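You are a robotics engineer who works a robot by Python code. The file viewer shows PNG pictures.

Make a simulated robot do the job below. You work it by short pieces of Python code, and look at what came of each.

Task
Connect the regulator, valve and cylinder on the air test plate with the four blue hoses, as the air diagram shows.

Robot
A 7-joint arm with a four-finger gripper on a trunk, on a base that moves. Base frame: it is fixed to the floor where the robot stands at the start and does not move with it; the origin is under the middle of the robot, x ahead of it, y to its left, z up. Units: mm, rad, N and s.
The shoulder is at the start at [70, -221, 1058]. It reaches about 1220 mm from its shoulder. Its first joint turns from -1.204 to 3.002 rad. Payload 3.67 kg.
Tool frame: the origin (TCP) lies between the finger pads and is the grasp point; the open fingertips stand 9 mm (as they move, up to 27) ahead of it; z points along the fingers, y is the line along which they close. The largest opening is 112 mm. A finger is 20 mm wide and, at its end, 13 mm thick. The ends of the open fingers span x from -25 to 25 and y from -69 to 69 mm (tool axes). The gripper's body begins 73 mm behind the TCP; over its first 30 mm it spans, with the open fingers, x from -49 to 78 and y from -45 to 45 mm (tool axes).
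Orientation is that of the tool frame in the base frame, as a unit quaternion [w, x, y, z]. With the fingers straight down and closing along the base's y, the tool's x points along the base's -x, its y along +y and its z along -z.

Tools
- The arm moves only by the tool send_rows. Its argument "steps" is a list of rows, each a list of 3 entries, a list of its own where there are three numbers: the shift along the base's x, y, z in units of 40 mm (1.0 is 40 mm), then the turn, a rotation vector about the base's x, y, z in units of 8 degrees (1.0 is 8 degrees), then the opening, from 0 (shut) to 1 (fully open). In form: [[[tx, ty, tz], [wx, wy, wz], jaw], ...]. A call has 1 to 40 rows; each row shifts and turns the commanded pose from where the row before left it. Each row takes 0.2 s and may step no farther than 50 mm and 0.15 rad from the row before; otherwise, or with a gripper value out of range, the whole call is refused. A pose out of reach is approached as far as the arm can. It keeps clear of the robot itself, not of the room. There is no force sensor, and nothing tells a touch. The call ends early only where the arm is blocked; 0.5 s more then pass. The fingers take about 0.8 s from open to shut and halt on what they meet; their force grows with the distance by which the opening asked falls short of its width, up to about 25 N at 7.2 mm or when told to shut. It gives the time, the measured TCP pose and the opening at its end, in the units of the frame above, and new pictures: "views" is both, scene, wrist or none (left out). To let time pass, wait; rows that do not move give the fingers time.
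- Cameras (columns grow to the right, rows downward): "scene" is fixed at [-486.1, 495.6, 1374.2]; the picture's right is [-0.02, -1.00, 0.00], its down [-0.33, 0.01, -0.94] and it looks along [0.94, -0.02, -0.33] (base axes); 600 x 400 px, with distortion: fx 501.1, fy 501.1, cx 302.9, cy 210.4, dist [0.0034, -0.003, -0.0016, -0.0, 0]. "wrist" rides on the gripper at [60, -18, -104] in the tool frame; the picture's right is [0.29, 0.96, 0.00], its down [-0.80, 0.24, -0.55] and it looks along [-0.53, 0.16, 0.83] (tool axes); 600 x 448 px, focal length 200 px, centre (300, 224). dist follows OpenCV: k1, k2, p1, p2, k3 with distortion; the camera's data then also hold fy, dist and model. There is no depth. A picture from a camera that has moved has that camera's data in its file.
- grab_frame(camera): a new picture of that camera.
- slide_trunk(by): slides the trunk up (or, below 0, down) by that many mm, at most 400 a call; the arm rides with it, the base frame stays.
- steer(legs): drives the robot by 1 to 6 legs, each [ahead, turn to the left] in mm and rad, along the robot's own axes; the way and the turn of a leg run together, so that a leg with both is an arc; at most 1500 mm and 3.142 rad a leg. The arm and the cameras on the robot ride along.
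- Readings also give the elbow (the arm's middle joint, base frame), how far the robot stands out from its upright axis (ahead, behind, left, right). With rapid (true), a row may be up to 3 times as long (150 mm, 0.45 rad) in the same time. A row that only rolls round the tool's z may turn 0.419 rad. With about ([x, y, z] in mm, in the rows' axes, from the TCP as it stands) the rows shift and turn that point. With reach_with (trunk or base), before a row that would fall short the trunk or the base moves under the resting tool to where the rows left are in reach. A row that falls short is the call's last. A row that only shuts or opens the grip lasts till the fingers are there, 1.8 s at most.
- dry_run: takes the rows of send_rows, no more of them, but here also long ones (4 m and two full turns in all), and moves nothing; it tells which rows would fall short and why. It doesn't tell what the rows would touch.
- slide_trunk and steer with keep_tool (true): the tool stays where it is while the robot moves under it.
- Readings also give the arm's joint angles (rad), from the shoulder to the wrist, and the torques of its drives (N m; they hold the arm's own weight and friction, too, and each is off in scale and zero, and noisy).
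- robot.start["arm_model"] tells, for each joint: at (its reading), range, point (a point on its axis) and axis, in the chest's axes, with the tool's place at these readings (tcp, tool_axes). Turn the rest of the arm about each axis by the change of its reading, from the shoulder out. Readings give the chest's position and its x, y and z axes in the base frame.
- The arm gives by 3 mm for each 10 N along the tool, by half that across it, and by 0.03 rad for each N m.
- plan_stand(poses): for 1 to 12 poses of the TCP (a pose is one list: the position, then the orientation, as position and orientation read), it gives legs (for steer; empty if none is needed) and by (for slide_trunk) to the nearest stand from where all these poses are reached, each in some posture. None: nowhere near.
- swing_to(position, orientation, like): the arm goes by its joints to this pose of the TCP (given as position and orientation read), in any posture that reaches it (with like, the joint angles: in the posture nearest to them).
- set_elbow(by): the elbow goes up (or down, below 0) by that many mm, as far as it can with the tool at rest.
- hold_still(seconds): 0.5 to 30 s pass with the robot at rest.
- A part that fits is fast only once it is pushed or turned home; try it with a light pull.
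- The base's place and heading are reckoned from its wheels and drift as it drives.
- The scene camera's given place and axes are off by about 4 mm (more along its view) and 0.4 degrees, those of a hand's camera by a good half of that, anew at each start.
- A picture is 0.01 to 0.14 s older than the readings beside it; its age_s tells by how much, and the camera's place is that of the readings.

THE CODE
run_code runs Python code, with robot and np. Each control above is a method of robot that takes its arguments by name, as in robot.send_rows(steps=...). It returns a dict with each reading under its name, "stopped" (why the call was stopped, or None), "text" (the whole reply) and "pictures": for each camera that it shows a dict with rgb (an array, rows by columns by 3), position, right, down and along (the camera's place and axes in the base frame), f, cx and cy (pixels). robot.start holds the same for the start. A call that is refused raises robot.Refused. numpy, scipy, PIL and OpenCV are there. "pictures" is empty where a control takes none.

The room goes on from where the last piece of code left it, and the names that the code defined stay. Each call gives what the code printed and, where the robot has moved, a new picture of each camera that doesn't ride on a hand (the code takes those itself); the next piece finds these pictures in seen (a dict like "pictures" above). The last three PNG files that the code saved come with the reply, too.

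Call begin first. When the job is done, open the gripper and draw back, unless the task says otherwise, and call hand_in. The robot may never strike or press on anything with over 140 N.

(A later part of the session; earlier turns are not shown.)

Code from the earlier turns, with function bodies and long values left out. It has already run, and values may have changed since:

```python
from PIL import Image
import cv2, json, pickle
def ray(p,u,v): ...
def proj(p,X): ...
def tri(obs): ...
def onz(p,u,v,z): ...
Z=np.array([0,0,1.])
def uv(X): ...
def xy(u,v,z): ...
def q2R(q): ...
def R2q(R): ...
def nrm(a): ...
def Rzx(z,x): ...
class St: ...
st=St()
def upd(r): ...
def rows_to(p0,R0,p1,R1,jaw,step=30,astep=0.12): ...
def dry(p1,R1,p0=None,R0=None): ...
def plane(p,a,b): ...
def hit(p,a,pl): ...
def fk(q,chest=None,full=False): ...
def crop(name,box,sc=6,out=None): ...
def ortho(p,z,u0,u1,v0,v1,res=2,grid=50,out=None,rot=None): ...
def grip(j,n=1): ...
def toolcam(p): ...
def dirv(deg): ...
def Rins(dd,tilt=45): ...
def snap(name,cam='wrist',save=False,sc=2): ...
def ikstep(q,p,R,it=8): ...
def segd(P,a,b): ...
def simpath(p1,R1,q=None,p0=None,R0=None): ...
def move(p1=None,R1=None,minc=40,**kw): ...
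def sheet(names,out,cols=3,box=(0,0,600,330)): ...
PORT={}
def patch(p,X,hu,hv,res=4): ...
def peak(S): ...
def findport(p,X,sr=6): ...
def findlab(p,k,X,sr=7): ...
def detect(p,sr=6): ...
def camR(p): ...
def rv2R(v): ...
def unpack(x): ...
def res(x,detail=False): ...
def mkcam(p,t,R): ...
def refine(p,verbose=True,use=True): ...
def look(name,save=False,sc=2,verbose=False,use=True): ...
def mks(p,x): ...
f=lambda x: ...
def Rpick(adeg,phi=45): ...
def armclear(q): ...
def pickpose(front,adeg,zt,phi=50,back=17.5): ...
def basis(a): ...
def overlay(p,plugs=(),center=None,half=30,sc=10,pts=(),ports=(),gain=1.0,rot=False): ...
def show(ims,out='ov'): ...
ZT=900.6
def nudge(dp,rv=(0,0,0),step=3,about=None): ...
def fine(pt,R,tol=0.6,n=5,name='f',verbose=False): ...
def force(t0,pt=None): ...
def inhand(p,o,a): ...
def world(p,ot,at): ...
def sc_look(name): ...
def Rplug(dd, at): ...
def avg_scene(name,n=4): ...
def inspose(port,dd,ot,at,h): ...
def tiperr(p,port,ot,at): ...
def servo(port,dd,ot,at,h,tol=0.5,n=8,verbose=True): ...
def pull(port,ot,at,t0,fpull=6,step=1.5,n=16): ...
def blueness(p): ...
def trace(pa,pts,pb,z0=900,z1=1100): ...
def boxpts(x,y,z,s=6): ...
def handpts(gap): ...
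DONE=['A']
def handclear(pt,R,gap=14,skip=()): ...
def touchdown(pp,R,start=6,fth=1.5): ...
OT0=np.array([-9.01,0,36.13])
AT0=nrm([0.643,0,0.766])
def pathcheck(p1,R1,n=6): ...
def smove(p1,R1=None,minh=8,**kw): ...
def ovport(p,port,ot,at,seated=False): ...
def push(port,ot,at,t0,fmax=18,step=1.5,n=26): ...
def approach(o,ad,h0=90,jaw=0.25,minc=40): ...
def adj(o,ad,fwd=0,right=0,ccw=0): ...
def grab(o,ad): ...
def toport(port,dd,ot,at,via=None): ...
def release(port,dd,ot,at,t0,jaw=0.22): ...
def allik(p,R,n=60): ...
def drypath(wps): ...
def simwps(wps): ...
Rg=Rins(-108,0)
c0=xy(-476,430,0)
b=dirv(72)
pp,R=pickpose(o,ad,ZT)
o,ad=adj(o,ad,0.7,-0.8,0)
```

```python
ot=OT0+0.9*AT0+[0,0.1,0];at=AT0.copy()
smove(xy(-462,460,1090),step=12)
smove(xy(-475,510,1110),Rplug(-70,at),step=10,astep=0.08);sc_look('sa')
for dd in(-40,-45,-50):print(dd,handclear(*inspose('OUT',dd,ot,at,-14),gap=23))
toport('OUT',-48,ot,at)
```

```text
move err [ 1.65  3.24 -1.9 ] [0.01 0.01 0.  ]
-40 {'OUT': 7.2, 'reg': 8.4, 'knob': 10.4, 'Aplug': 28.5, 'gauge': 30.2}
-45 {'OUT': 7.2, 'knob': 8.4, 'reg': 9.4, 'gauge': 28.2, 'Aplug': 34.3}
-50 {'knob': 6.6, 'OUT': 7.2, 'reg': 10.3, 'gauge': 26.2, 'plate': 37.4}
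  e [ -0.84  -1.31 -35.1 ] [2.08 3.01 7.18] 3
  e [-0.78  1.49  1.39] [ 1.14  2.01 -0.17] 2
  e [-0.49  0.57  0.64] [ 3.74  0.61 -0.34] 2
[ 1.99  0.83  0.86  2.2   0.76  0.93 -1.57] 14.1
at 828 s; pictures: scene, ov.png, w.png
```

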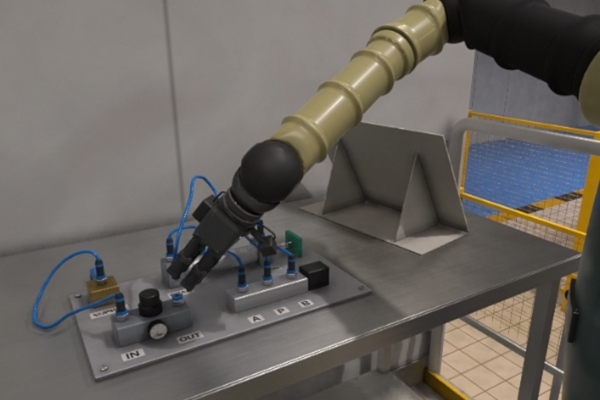

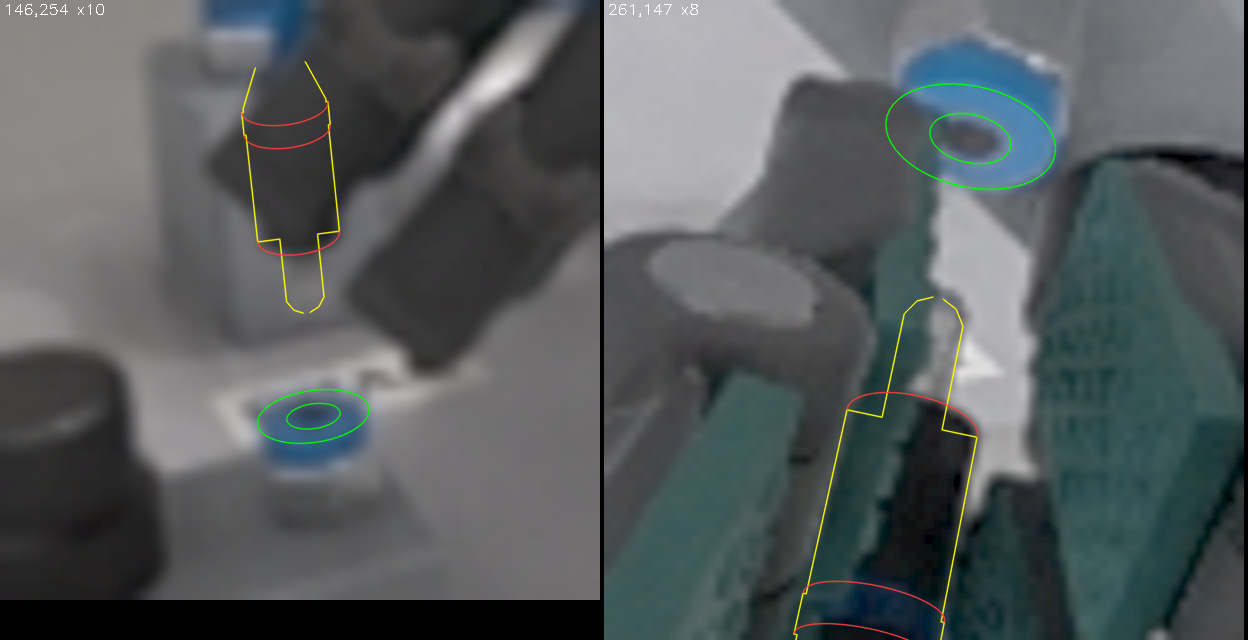

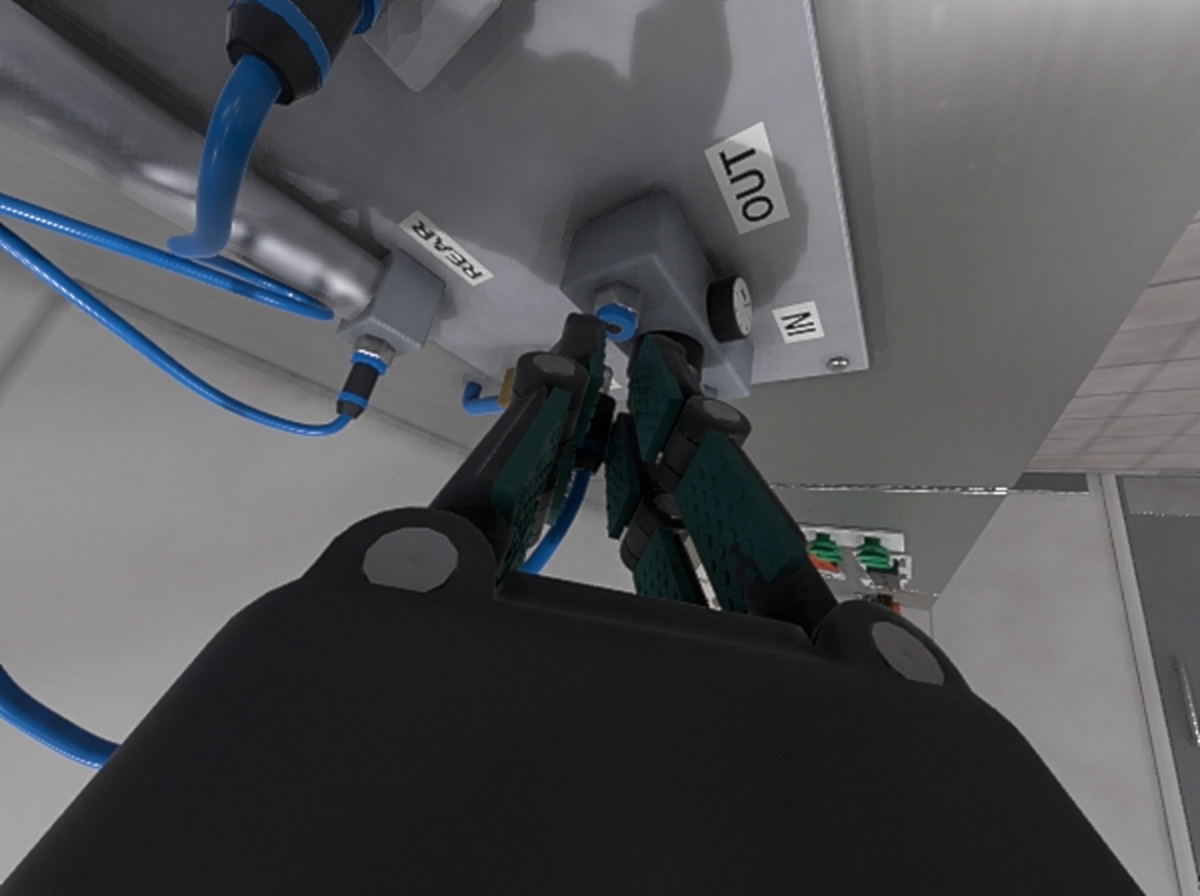

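```python
servo('OUT',-46,ot,at,10,tol=1,n=3)
p=servo('OUT',-46,ot,at,2.5,tol=0.6,n=6);t0=st.tq.copy()
p=push('OUT',ot,at,t0)
ovport(p,'OUT',ot,at)
```

```text
e [-0.5   0.58 -9.36] [ 3.73  0.68 34.57] 2
  e [-0.12  0.1  -0.64] [-5.84  0.89  3.42] 2
  e [-0.12  0.1  -8.14] [-5.84  0.89  3.43] 2
  e [ 0.88 -0.65 -0.2 ] [-5.21 -0.12  3.93] 2
  e [-0.46 -0.65 -0.08] [-5.3   0.56  3.89] 3
  e [ 0.62 -0.7   0.47] [-4.99 -0.52  4.5 ] 2
  e [-0.47  0.83 -0.74] [-5.37  0.2   3.64] 2
  e [0.35 0.36 0.03] [-5.62  0.31  3.1 ] 2
tip [ 0.01 -0.    1.11] F [-1.29  0.79 -1.24] 3 14.1
tip [ 0.38  0.53 -0.48] F [0.38 0.01 0.37] 3 14.1
tip [ 0.2   0.28 -1.97] F [-1.97  1.47 -1.97] 3 14.1
tip [-0.07  0.64 -2.85] F [-2.23  0.77 -0.68] 3 14.1
tip [ 0.14  0.55 -4.18] F [-4.58  1.89  1.96] 3 14.1
tip [ 0.52  0.04 -4.49] F [-3.26  2.26  2.72] 3 14.1
tip [ 0.34 -0.   -4.91] F [-1.47  2.83  3.48] 3 14.1
tip [ 0.33 -0.02 -7.56] F [-1.29  3.3   2.17] 3 14.1
tip [ 0.42 -0.03 -8.03] F [-0.94  3.27  4.49] 3 14.1
tip [ 0.35 -0.1  -8.59] F [-1.2   3.65  4.98] 3 14.1
tip [ 0.28 -0.12 -9.08] F [-1.19  3.51  6.83] 3 14.1
tip [ 0.23 -0.15 -9.57] F [-2.    2.29  8.94] 3 14.1
tip [  0.22  -0.11 -10.11] F [-2.02  2.11 10.88] 3 14.1
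tip [ -0.09  -0.05 -12.93] F [-1.42  1.58 10.02] 2 14.1
tip [  0.13  -0.06 -14.04] F [-3.36  2.91  8.27] 3 14.1
tip [ -0.12  -0.03 -14.14] F [ 0.02  3.04 12.34] 3 14.1
tip [ -0.66   0.3  -14.38] F [-0.37  2.55 15.88] 3 14.1
tip [ -1.23   0.61 -14.79] F [-2.96  4.09 18.84] 2 14.1
at 841 s; pictures: scene, ov.png
```

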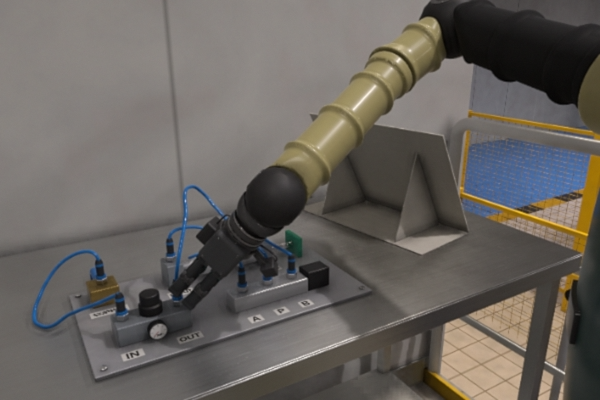

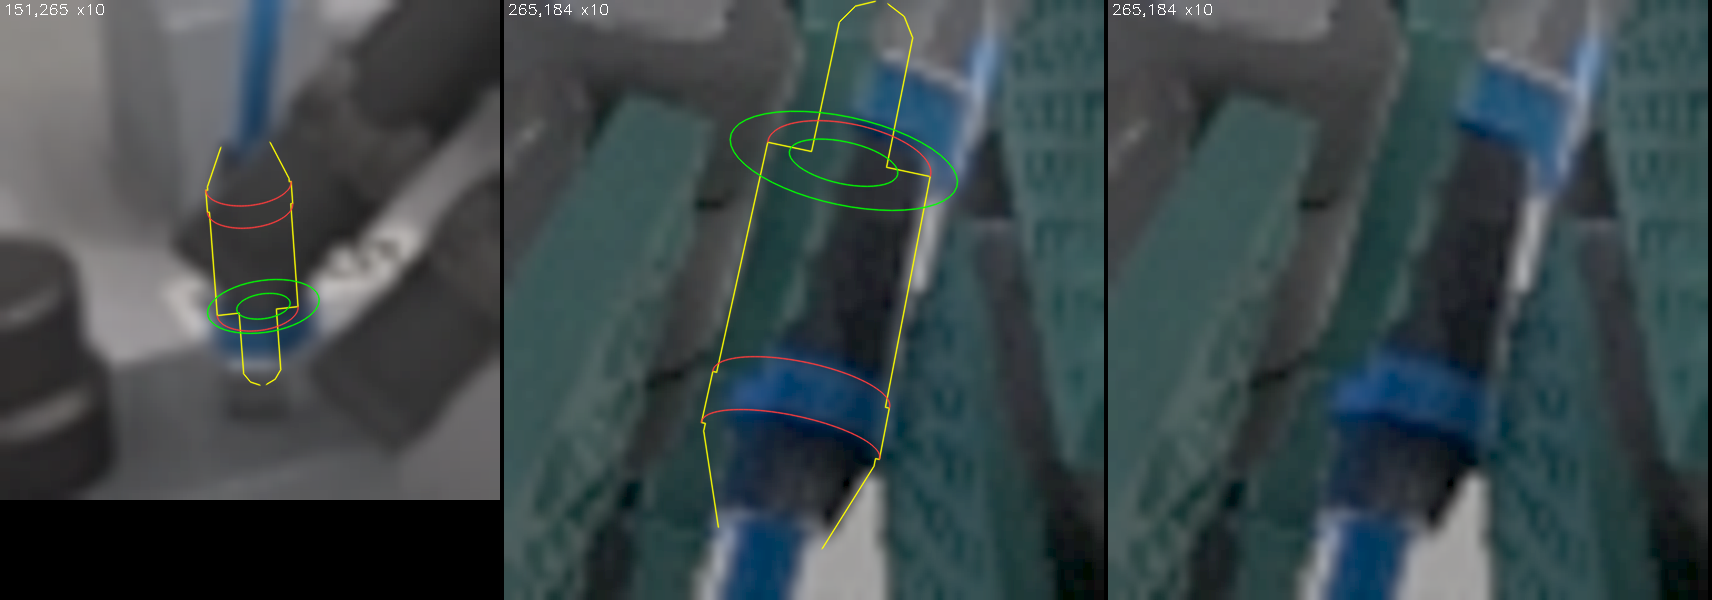

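```python
p=pull('OUT',ot,at,t0);assert tiperr(p,'OUT',ot,at)[2]<-12.5
nudge([0,0,-3]);grip(0.21,2)
move(st.p+25*dirv(-50)+15*Z,step=6);DONE.append('OUT')
smove(st.p+xy(-10,-70,40),Rplug(-70,at),step=8,astep=0.06,minh=4)
smove(xy(-470,430,1180),Rins(-90,25),jaw=1.0,step=15);upd(robot.hold_still(seconds=2))
look('e1',save=True,verbose=True);s2=avg_scene('sb')
show([overlay('sb',[],center=xy(-430,620,980),half=160,sc=5,gain=1.3)[200:1400]])
```

```text
tip [ -1.24   0.67 -14.89] F [-5.46  1.69 17.05] 2
tip [ -0.97   0.58 -14.64] F [-5.08  3.25 12.75] 2
tip [ -1.     0.63 -14.87] F [-4.2   2.27  8.59] 2
tip [ -0.9   0.5 -14.7] F [-0.79  2.7   6.15] 2
tip [ -0.87   0.59 -14.8 ] F [-2.31  0.79  3.13] 2
tip [ -0.66   0.43 -14.58] F [-3.86  1.45 -0.24] 3
tip [ -0.63   0.4  -14.6 ] F [-4.79  1.54 -2.48] 3
tip [ -0.49   0.35 -14.58] F [-4.88  0.88 -4.34] 3
tip [ -0.06   0.13 -14.45] F [-7.23 -1.01 -7.78] 3
at 854 s; pictures: scene, e1.png, ov.png
```

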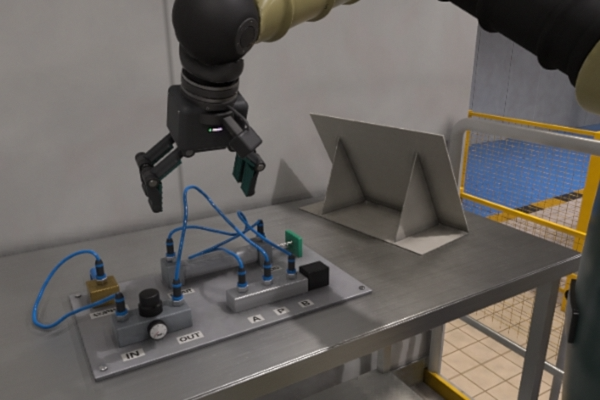

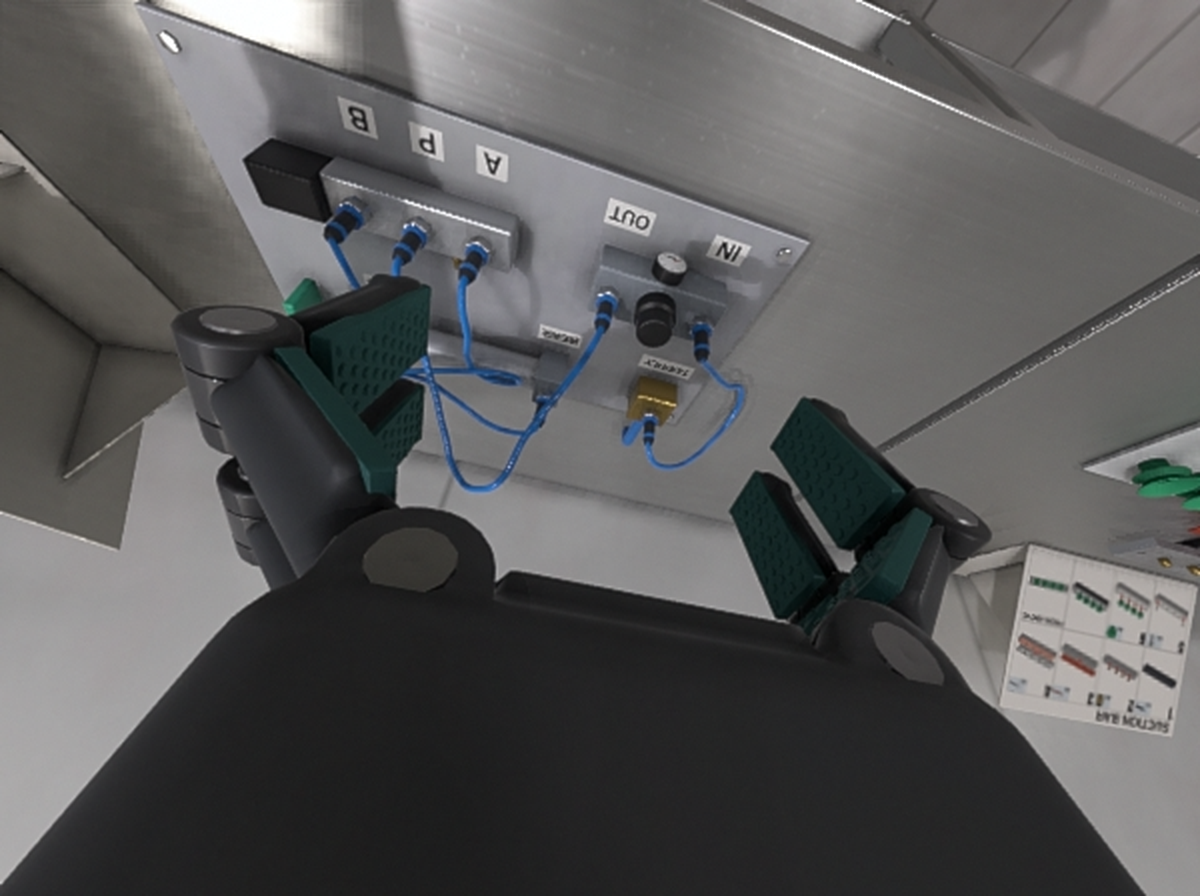

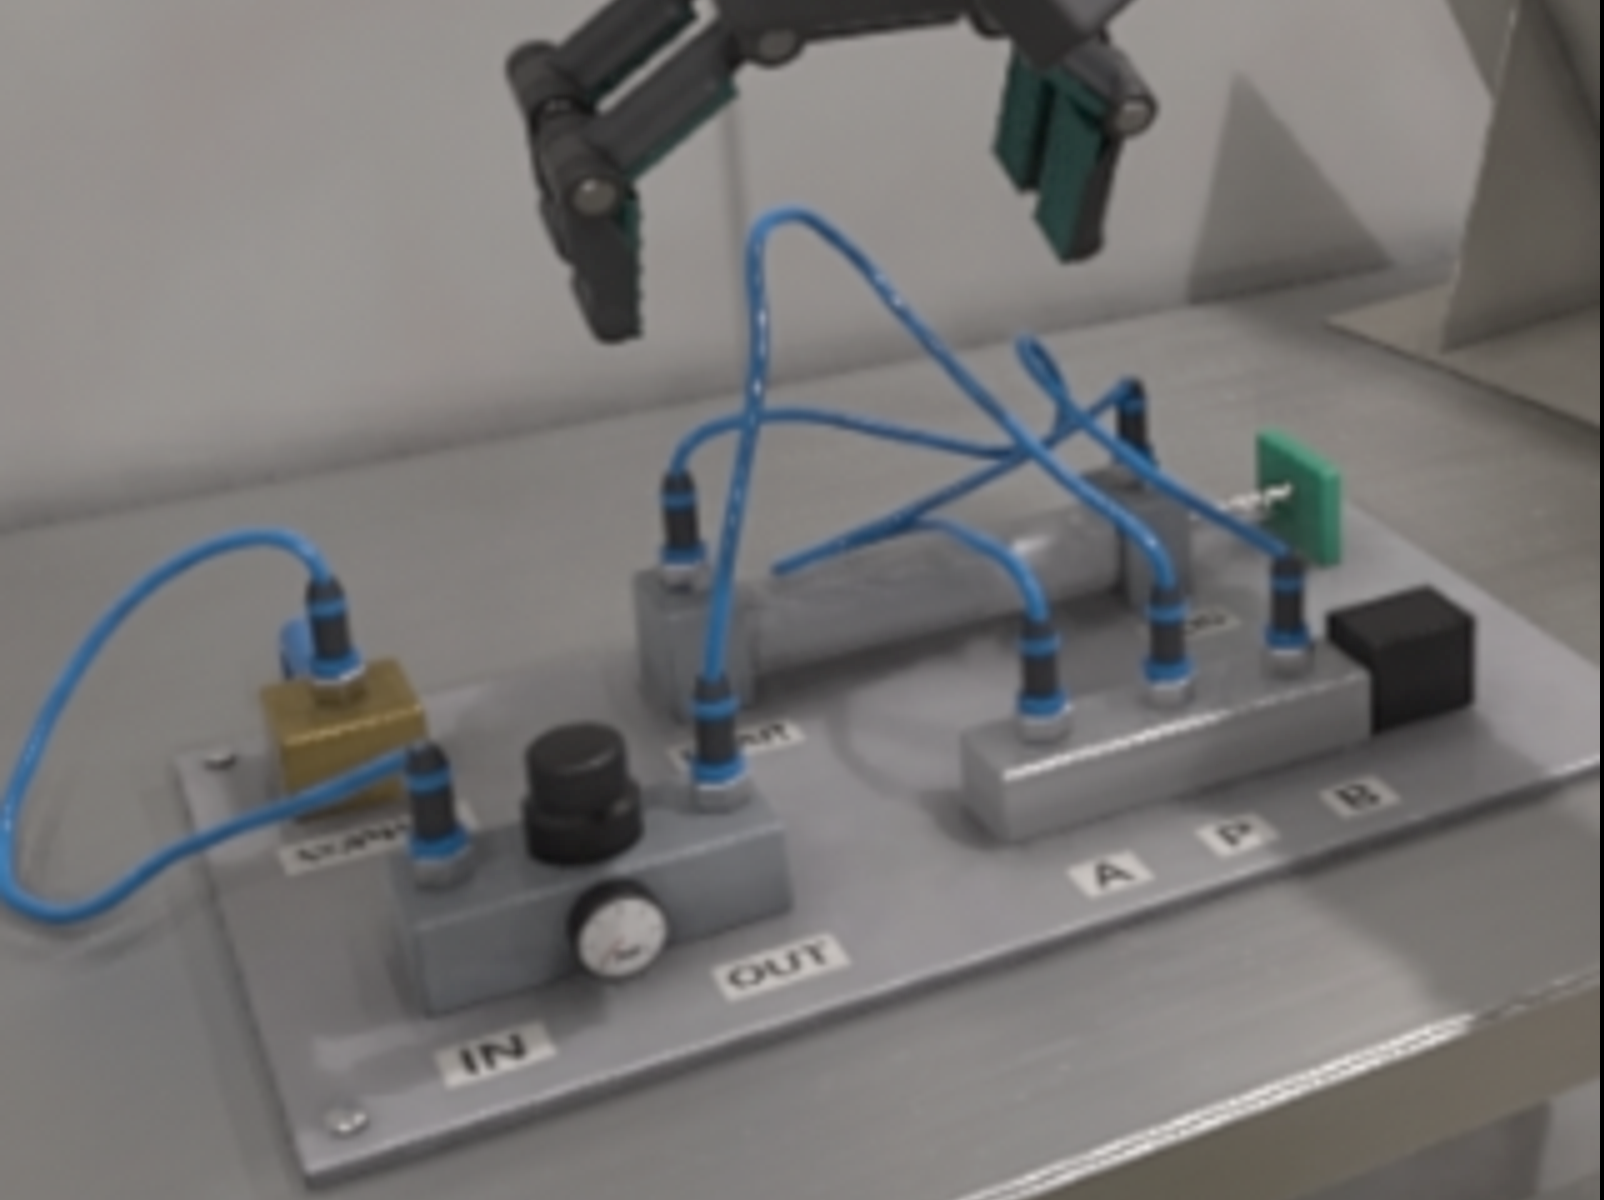

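```python
smove(xy(-400,440,1050),Rins(-100,45),step=15);look('v1',verbose=True)
smove(xy(-540,440,1050),Rins(-100,45),step=15);look('v2',verbose=True)
smove(xy(-520,440,1250),Rins(-110,20),step=20)
smove(xy(-430,760,1260),Rins(-200,0),step=20)
smove(xy(-400,860,1130),Rins(-250,0),step=20);look('v3',verbose=True,save=True)
def tile(n,k): 
    im=overlay(n,[(PORT[k],-Z)],center=PORT[k]+8*Z,half=28,sc=7,gain=1.4);cv2.putText(im,k,(5,40),0,0.8,(255,255,255),2);return im
rows=[[tile('v1','B'),tile('v1','P'),tile('v1','A'),tile('v2','OUT')],[tile('v2','IN'),tile('v3','SUPPLY'),tile('v3','REAR'),tile('v3','ROD')]]
Image.fromarray(np.vstack([np.hstack(r) for r in rows])).save('seat.png')
```

```text
refine ['lIN', 'lOUT', 'lA', 'lP', 'lB'] [0.45 0.28 0.4 ] [-0.03 -0.6   1.06] maxres 0.05370595534429867
refine ['lIN', 'lOUT', 'lA'] [ 0.74  0.39 -0.29] [-0.07 -0.43  1.65] maxres 0.04837758194442188
at 868 s; pictures: scene, v3.png, seat.png
```

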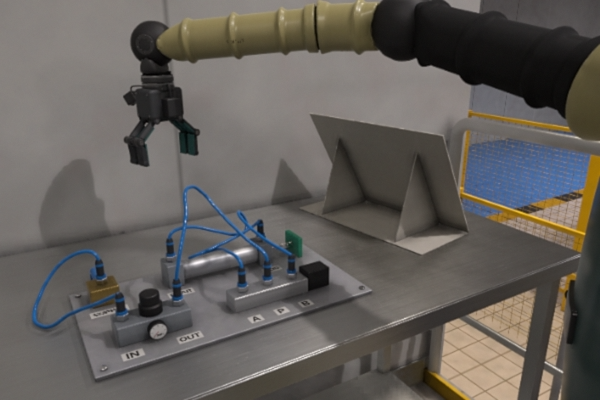

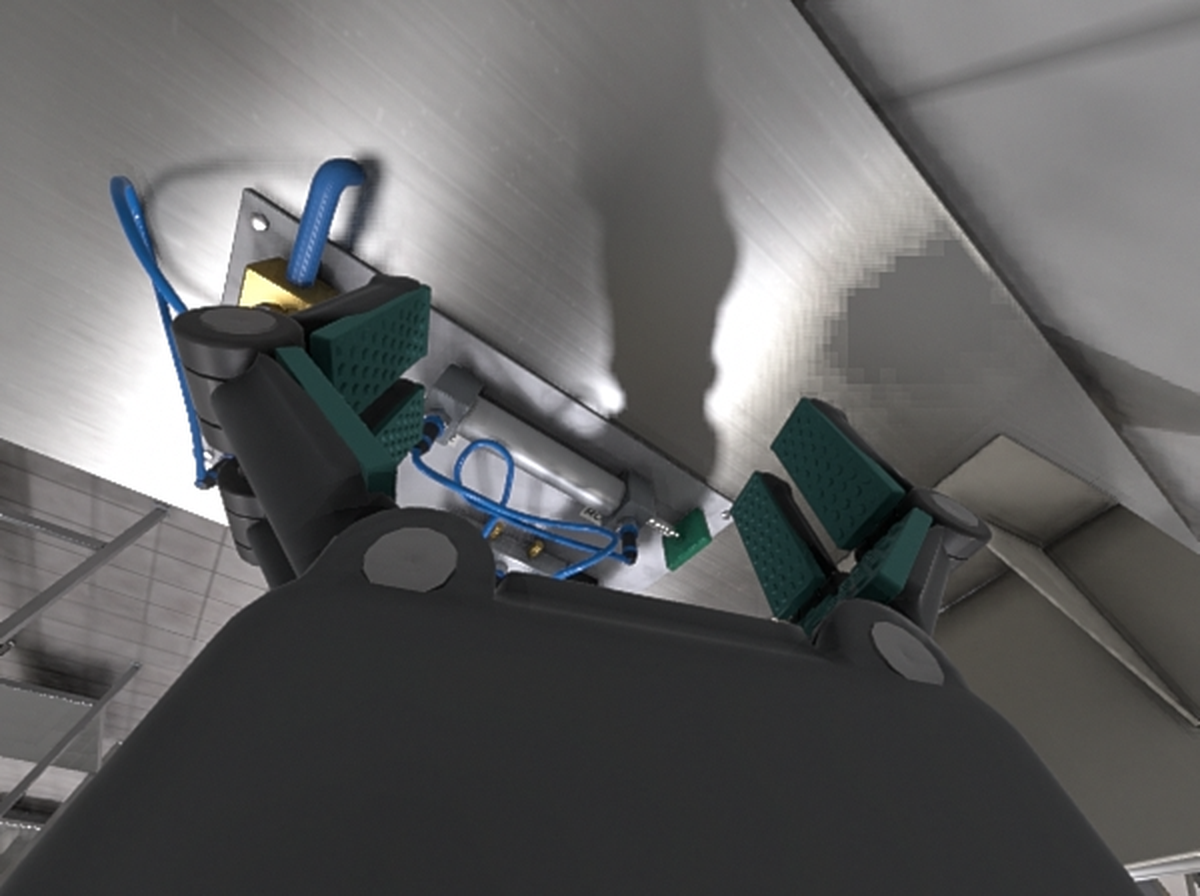

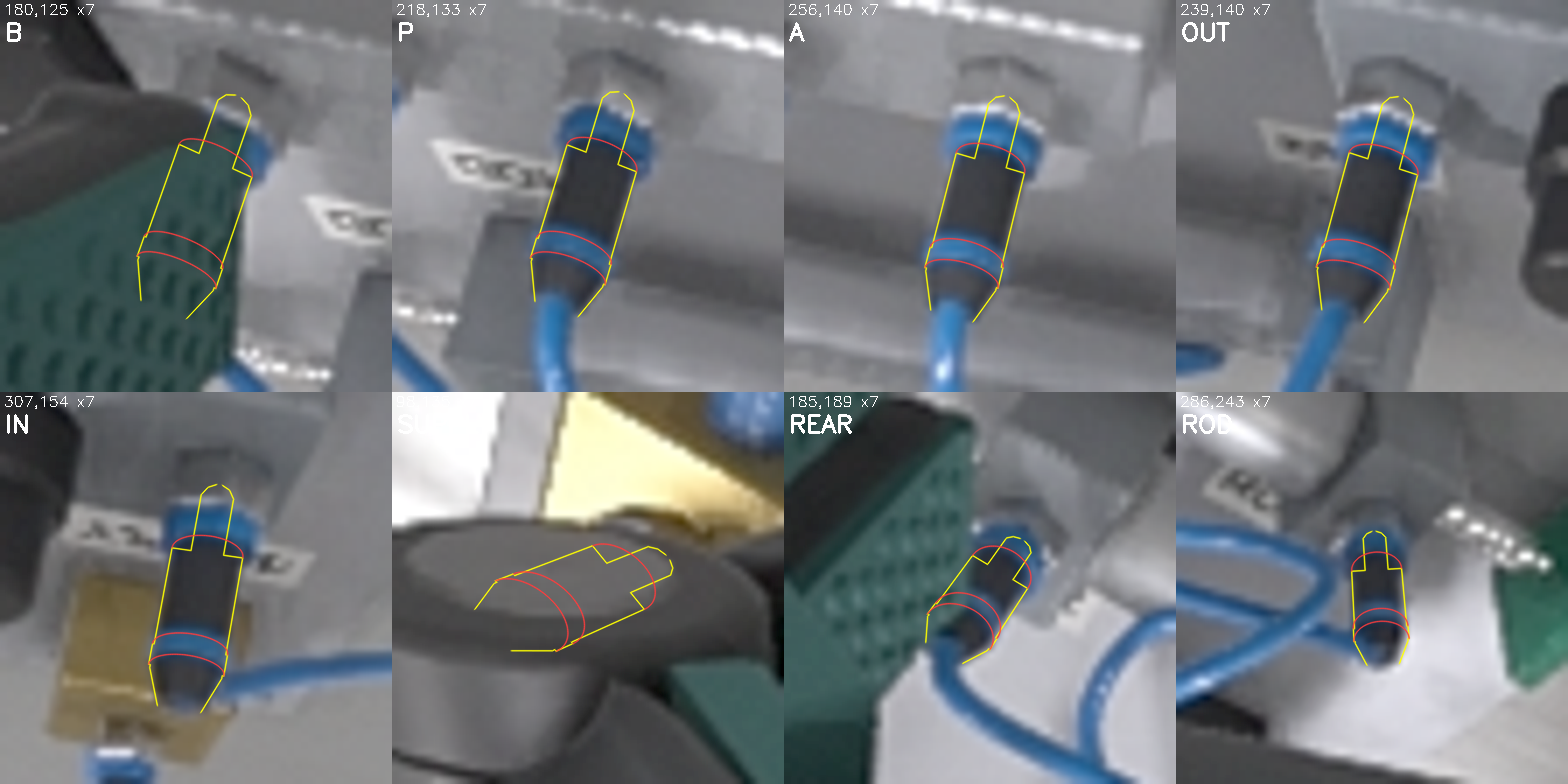

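```python
import inspect
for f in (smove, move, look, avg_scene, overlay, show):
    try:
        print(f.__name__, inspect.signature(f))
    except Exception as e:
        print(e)
r = smove(xy(-420,780,1280),Rins(-200,0),step=20)
print(r if not isinstance(r,dict) else r.get('text'))
```

```text
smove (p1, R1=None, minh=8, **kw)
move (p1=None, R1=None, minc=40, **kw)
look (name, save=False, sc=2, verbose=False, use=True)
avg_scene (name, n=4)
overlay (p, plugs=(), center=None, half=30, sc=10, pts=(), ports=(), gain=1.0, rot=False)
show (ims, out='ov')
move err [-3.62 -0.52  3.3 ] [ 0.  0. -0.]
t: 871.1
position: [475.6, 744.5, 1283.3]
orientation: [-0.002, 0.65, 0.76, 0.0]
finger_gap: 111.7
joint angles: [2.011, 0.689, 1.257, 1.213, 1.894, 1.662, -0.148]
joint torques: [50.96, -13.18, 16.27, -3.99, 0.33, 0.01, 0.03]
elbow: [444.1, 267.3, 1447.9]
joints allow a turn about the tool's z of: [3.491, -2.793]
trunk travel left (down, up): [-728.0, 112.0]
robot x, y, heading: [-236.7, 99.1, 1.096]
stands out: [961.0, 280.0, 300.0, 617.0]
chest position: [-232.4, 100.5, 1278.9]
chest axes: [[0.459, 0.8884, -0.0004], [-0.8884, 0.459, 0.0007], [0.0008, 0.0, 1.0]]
at 871 s; pictures: scene
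```

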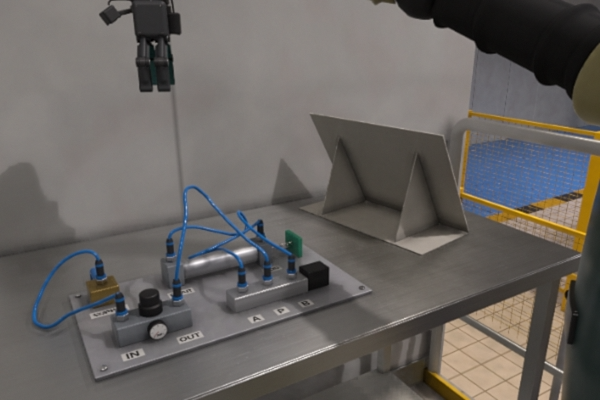

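```python
from PIL import Image
avg_scene('sb')
print(PORT.keys())
ims=[overlay('sb',[(PORT[k],-Z)],half=22,sc=12) for k in PORT]
try:
    show(ims[:4],out='ov1'); show(ims[4:],out='ov2')
except Exception as e:
    print('err',e)
look('fin',save=True)
```

```text
dict_keys(['P', 'A', 'B', 'OUT', 'IN', 'SUPPLY', 'REAR', 'ROD'])
at 871 s; pictures: fin.png
```

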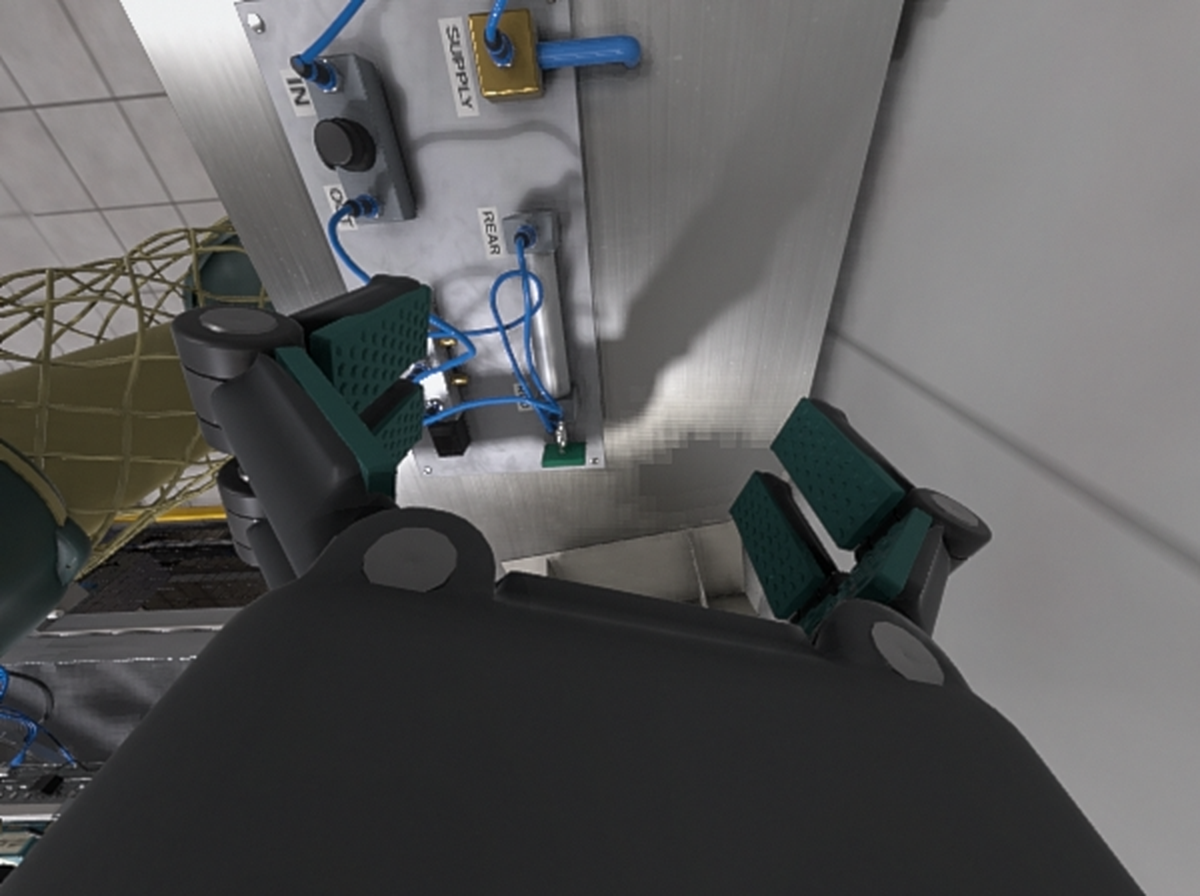

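View /workdir/runs/start0/ov1.png

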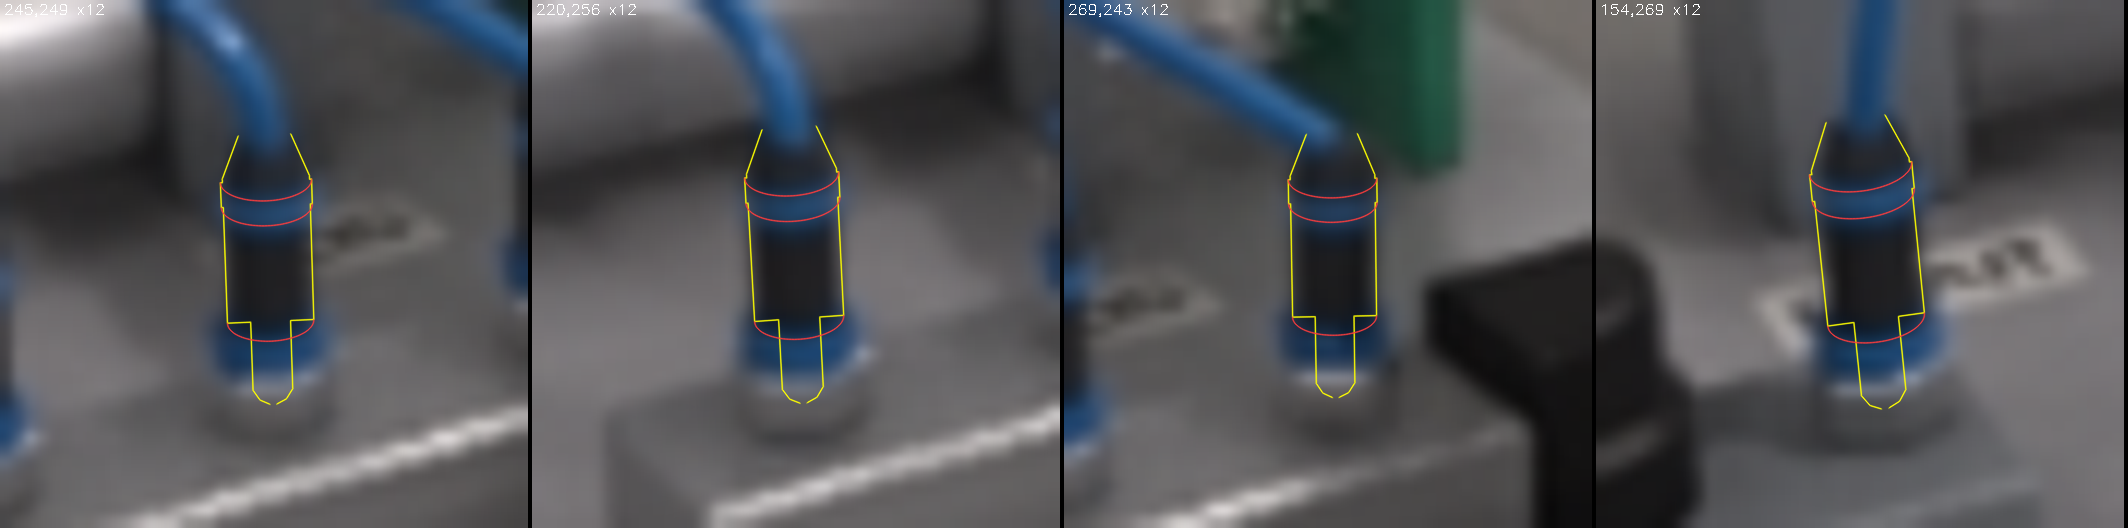

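View /workdir/runs/start0/ov2.png

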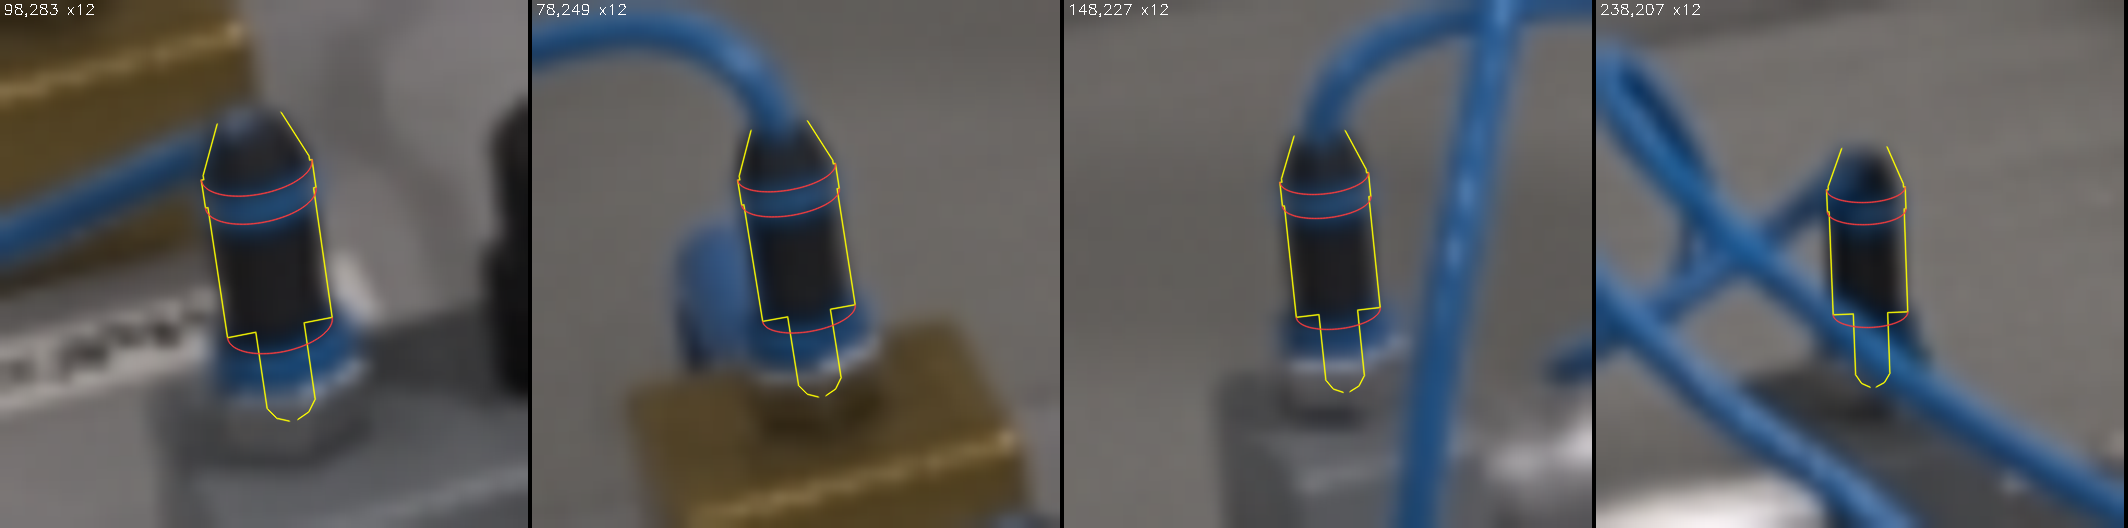

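```python
r = smove(xy(-450,450,1300),Rins(-130,10),step=20)
r = robot.hold_still(seconds=3)
print(r['text'])
look('fin2',save=True)
```

```text
t: 878.1
position: [177.0, 614.8, 1301.3]
orientation: [0.088, 0.097, 0.991, -0.005]
finger_gap: 111.7
joint angles: [2.112, 0.703, 1.401, 1.948, 1.906, 1.733, -0.646]
joint torques: [39.46, -10.08, 16.36, -6.72, 0.04, 0.14, 0.0]
elbow: [436.2, 241.4, 1492.2]
trunk travel left (down, up): [-728.0, 112.0]
robot x, y, heading: [-236.7, 99.1, 1.096]
stands out: [722.0, 280.0, 300.0, 614.0]
chest position: [-232.7, 100.7, 1279.5]
chest axes: [[0.459, 0.8884, -0.0002], [-0.8884, 0.459, 0.0004], [0.0004, 0.0, 1.0]]
at 878 s; pictures: scene, fin2.png
```

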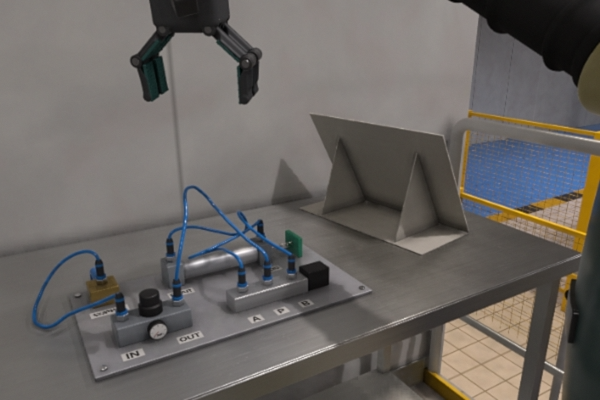

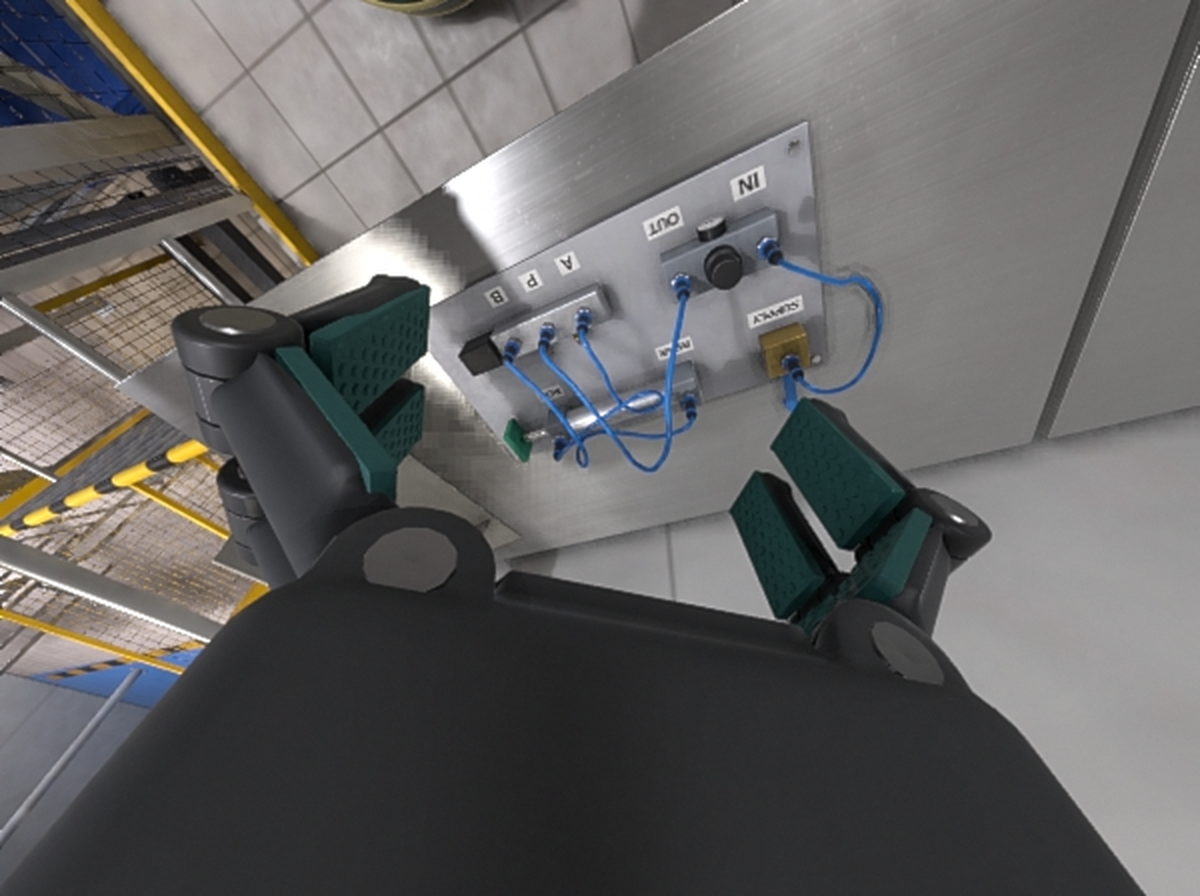

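Request:
hand_in()

```text
Handed in.
```

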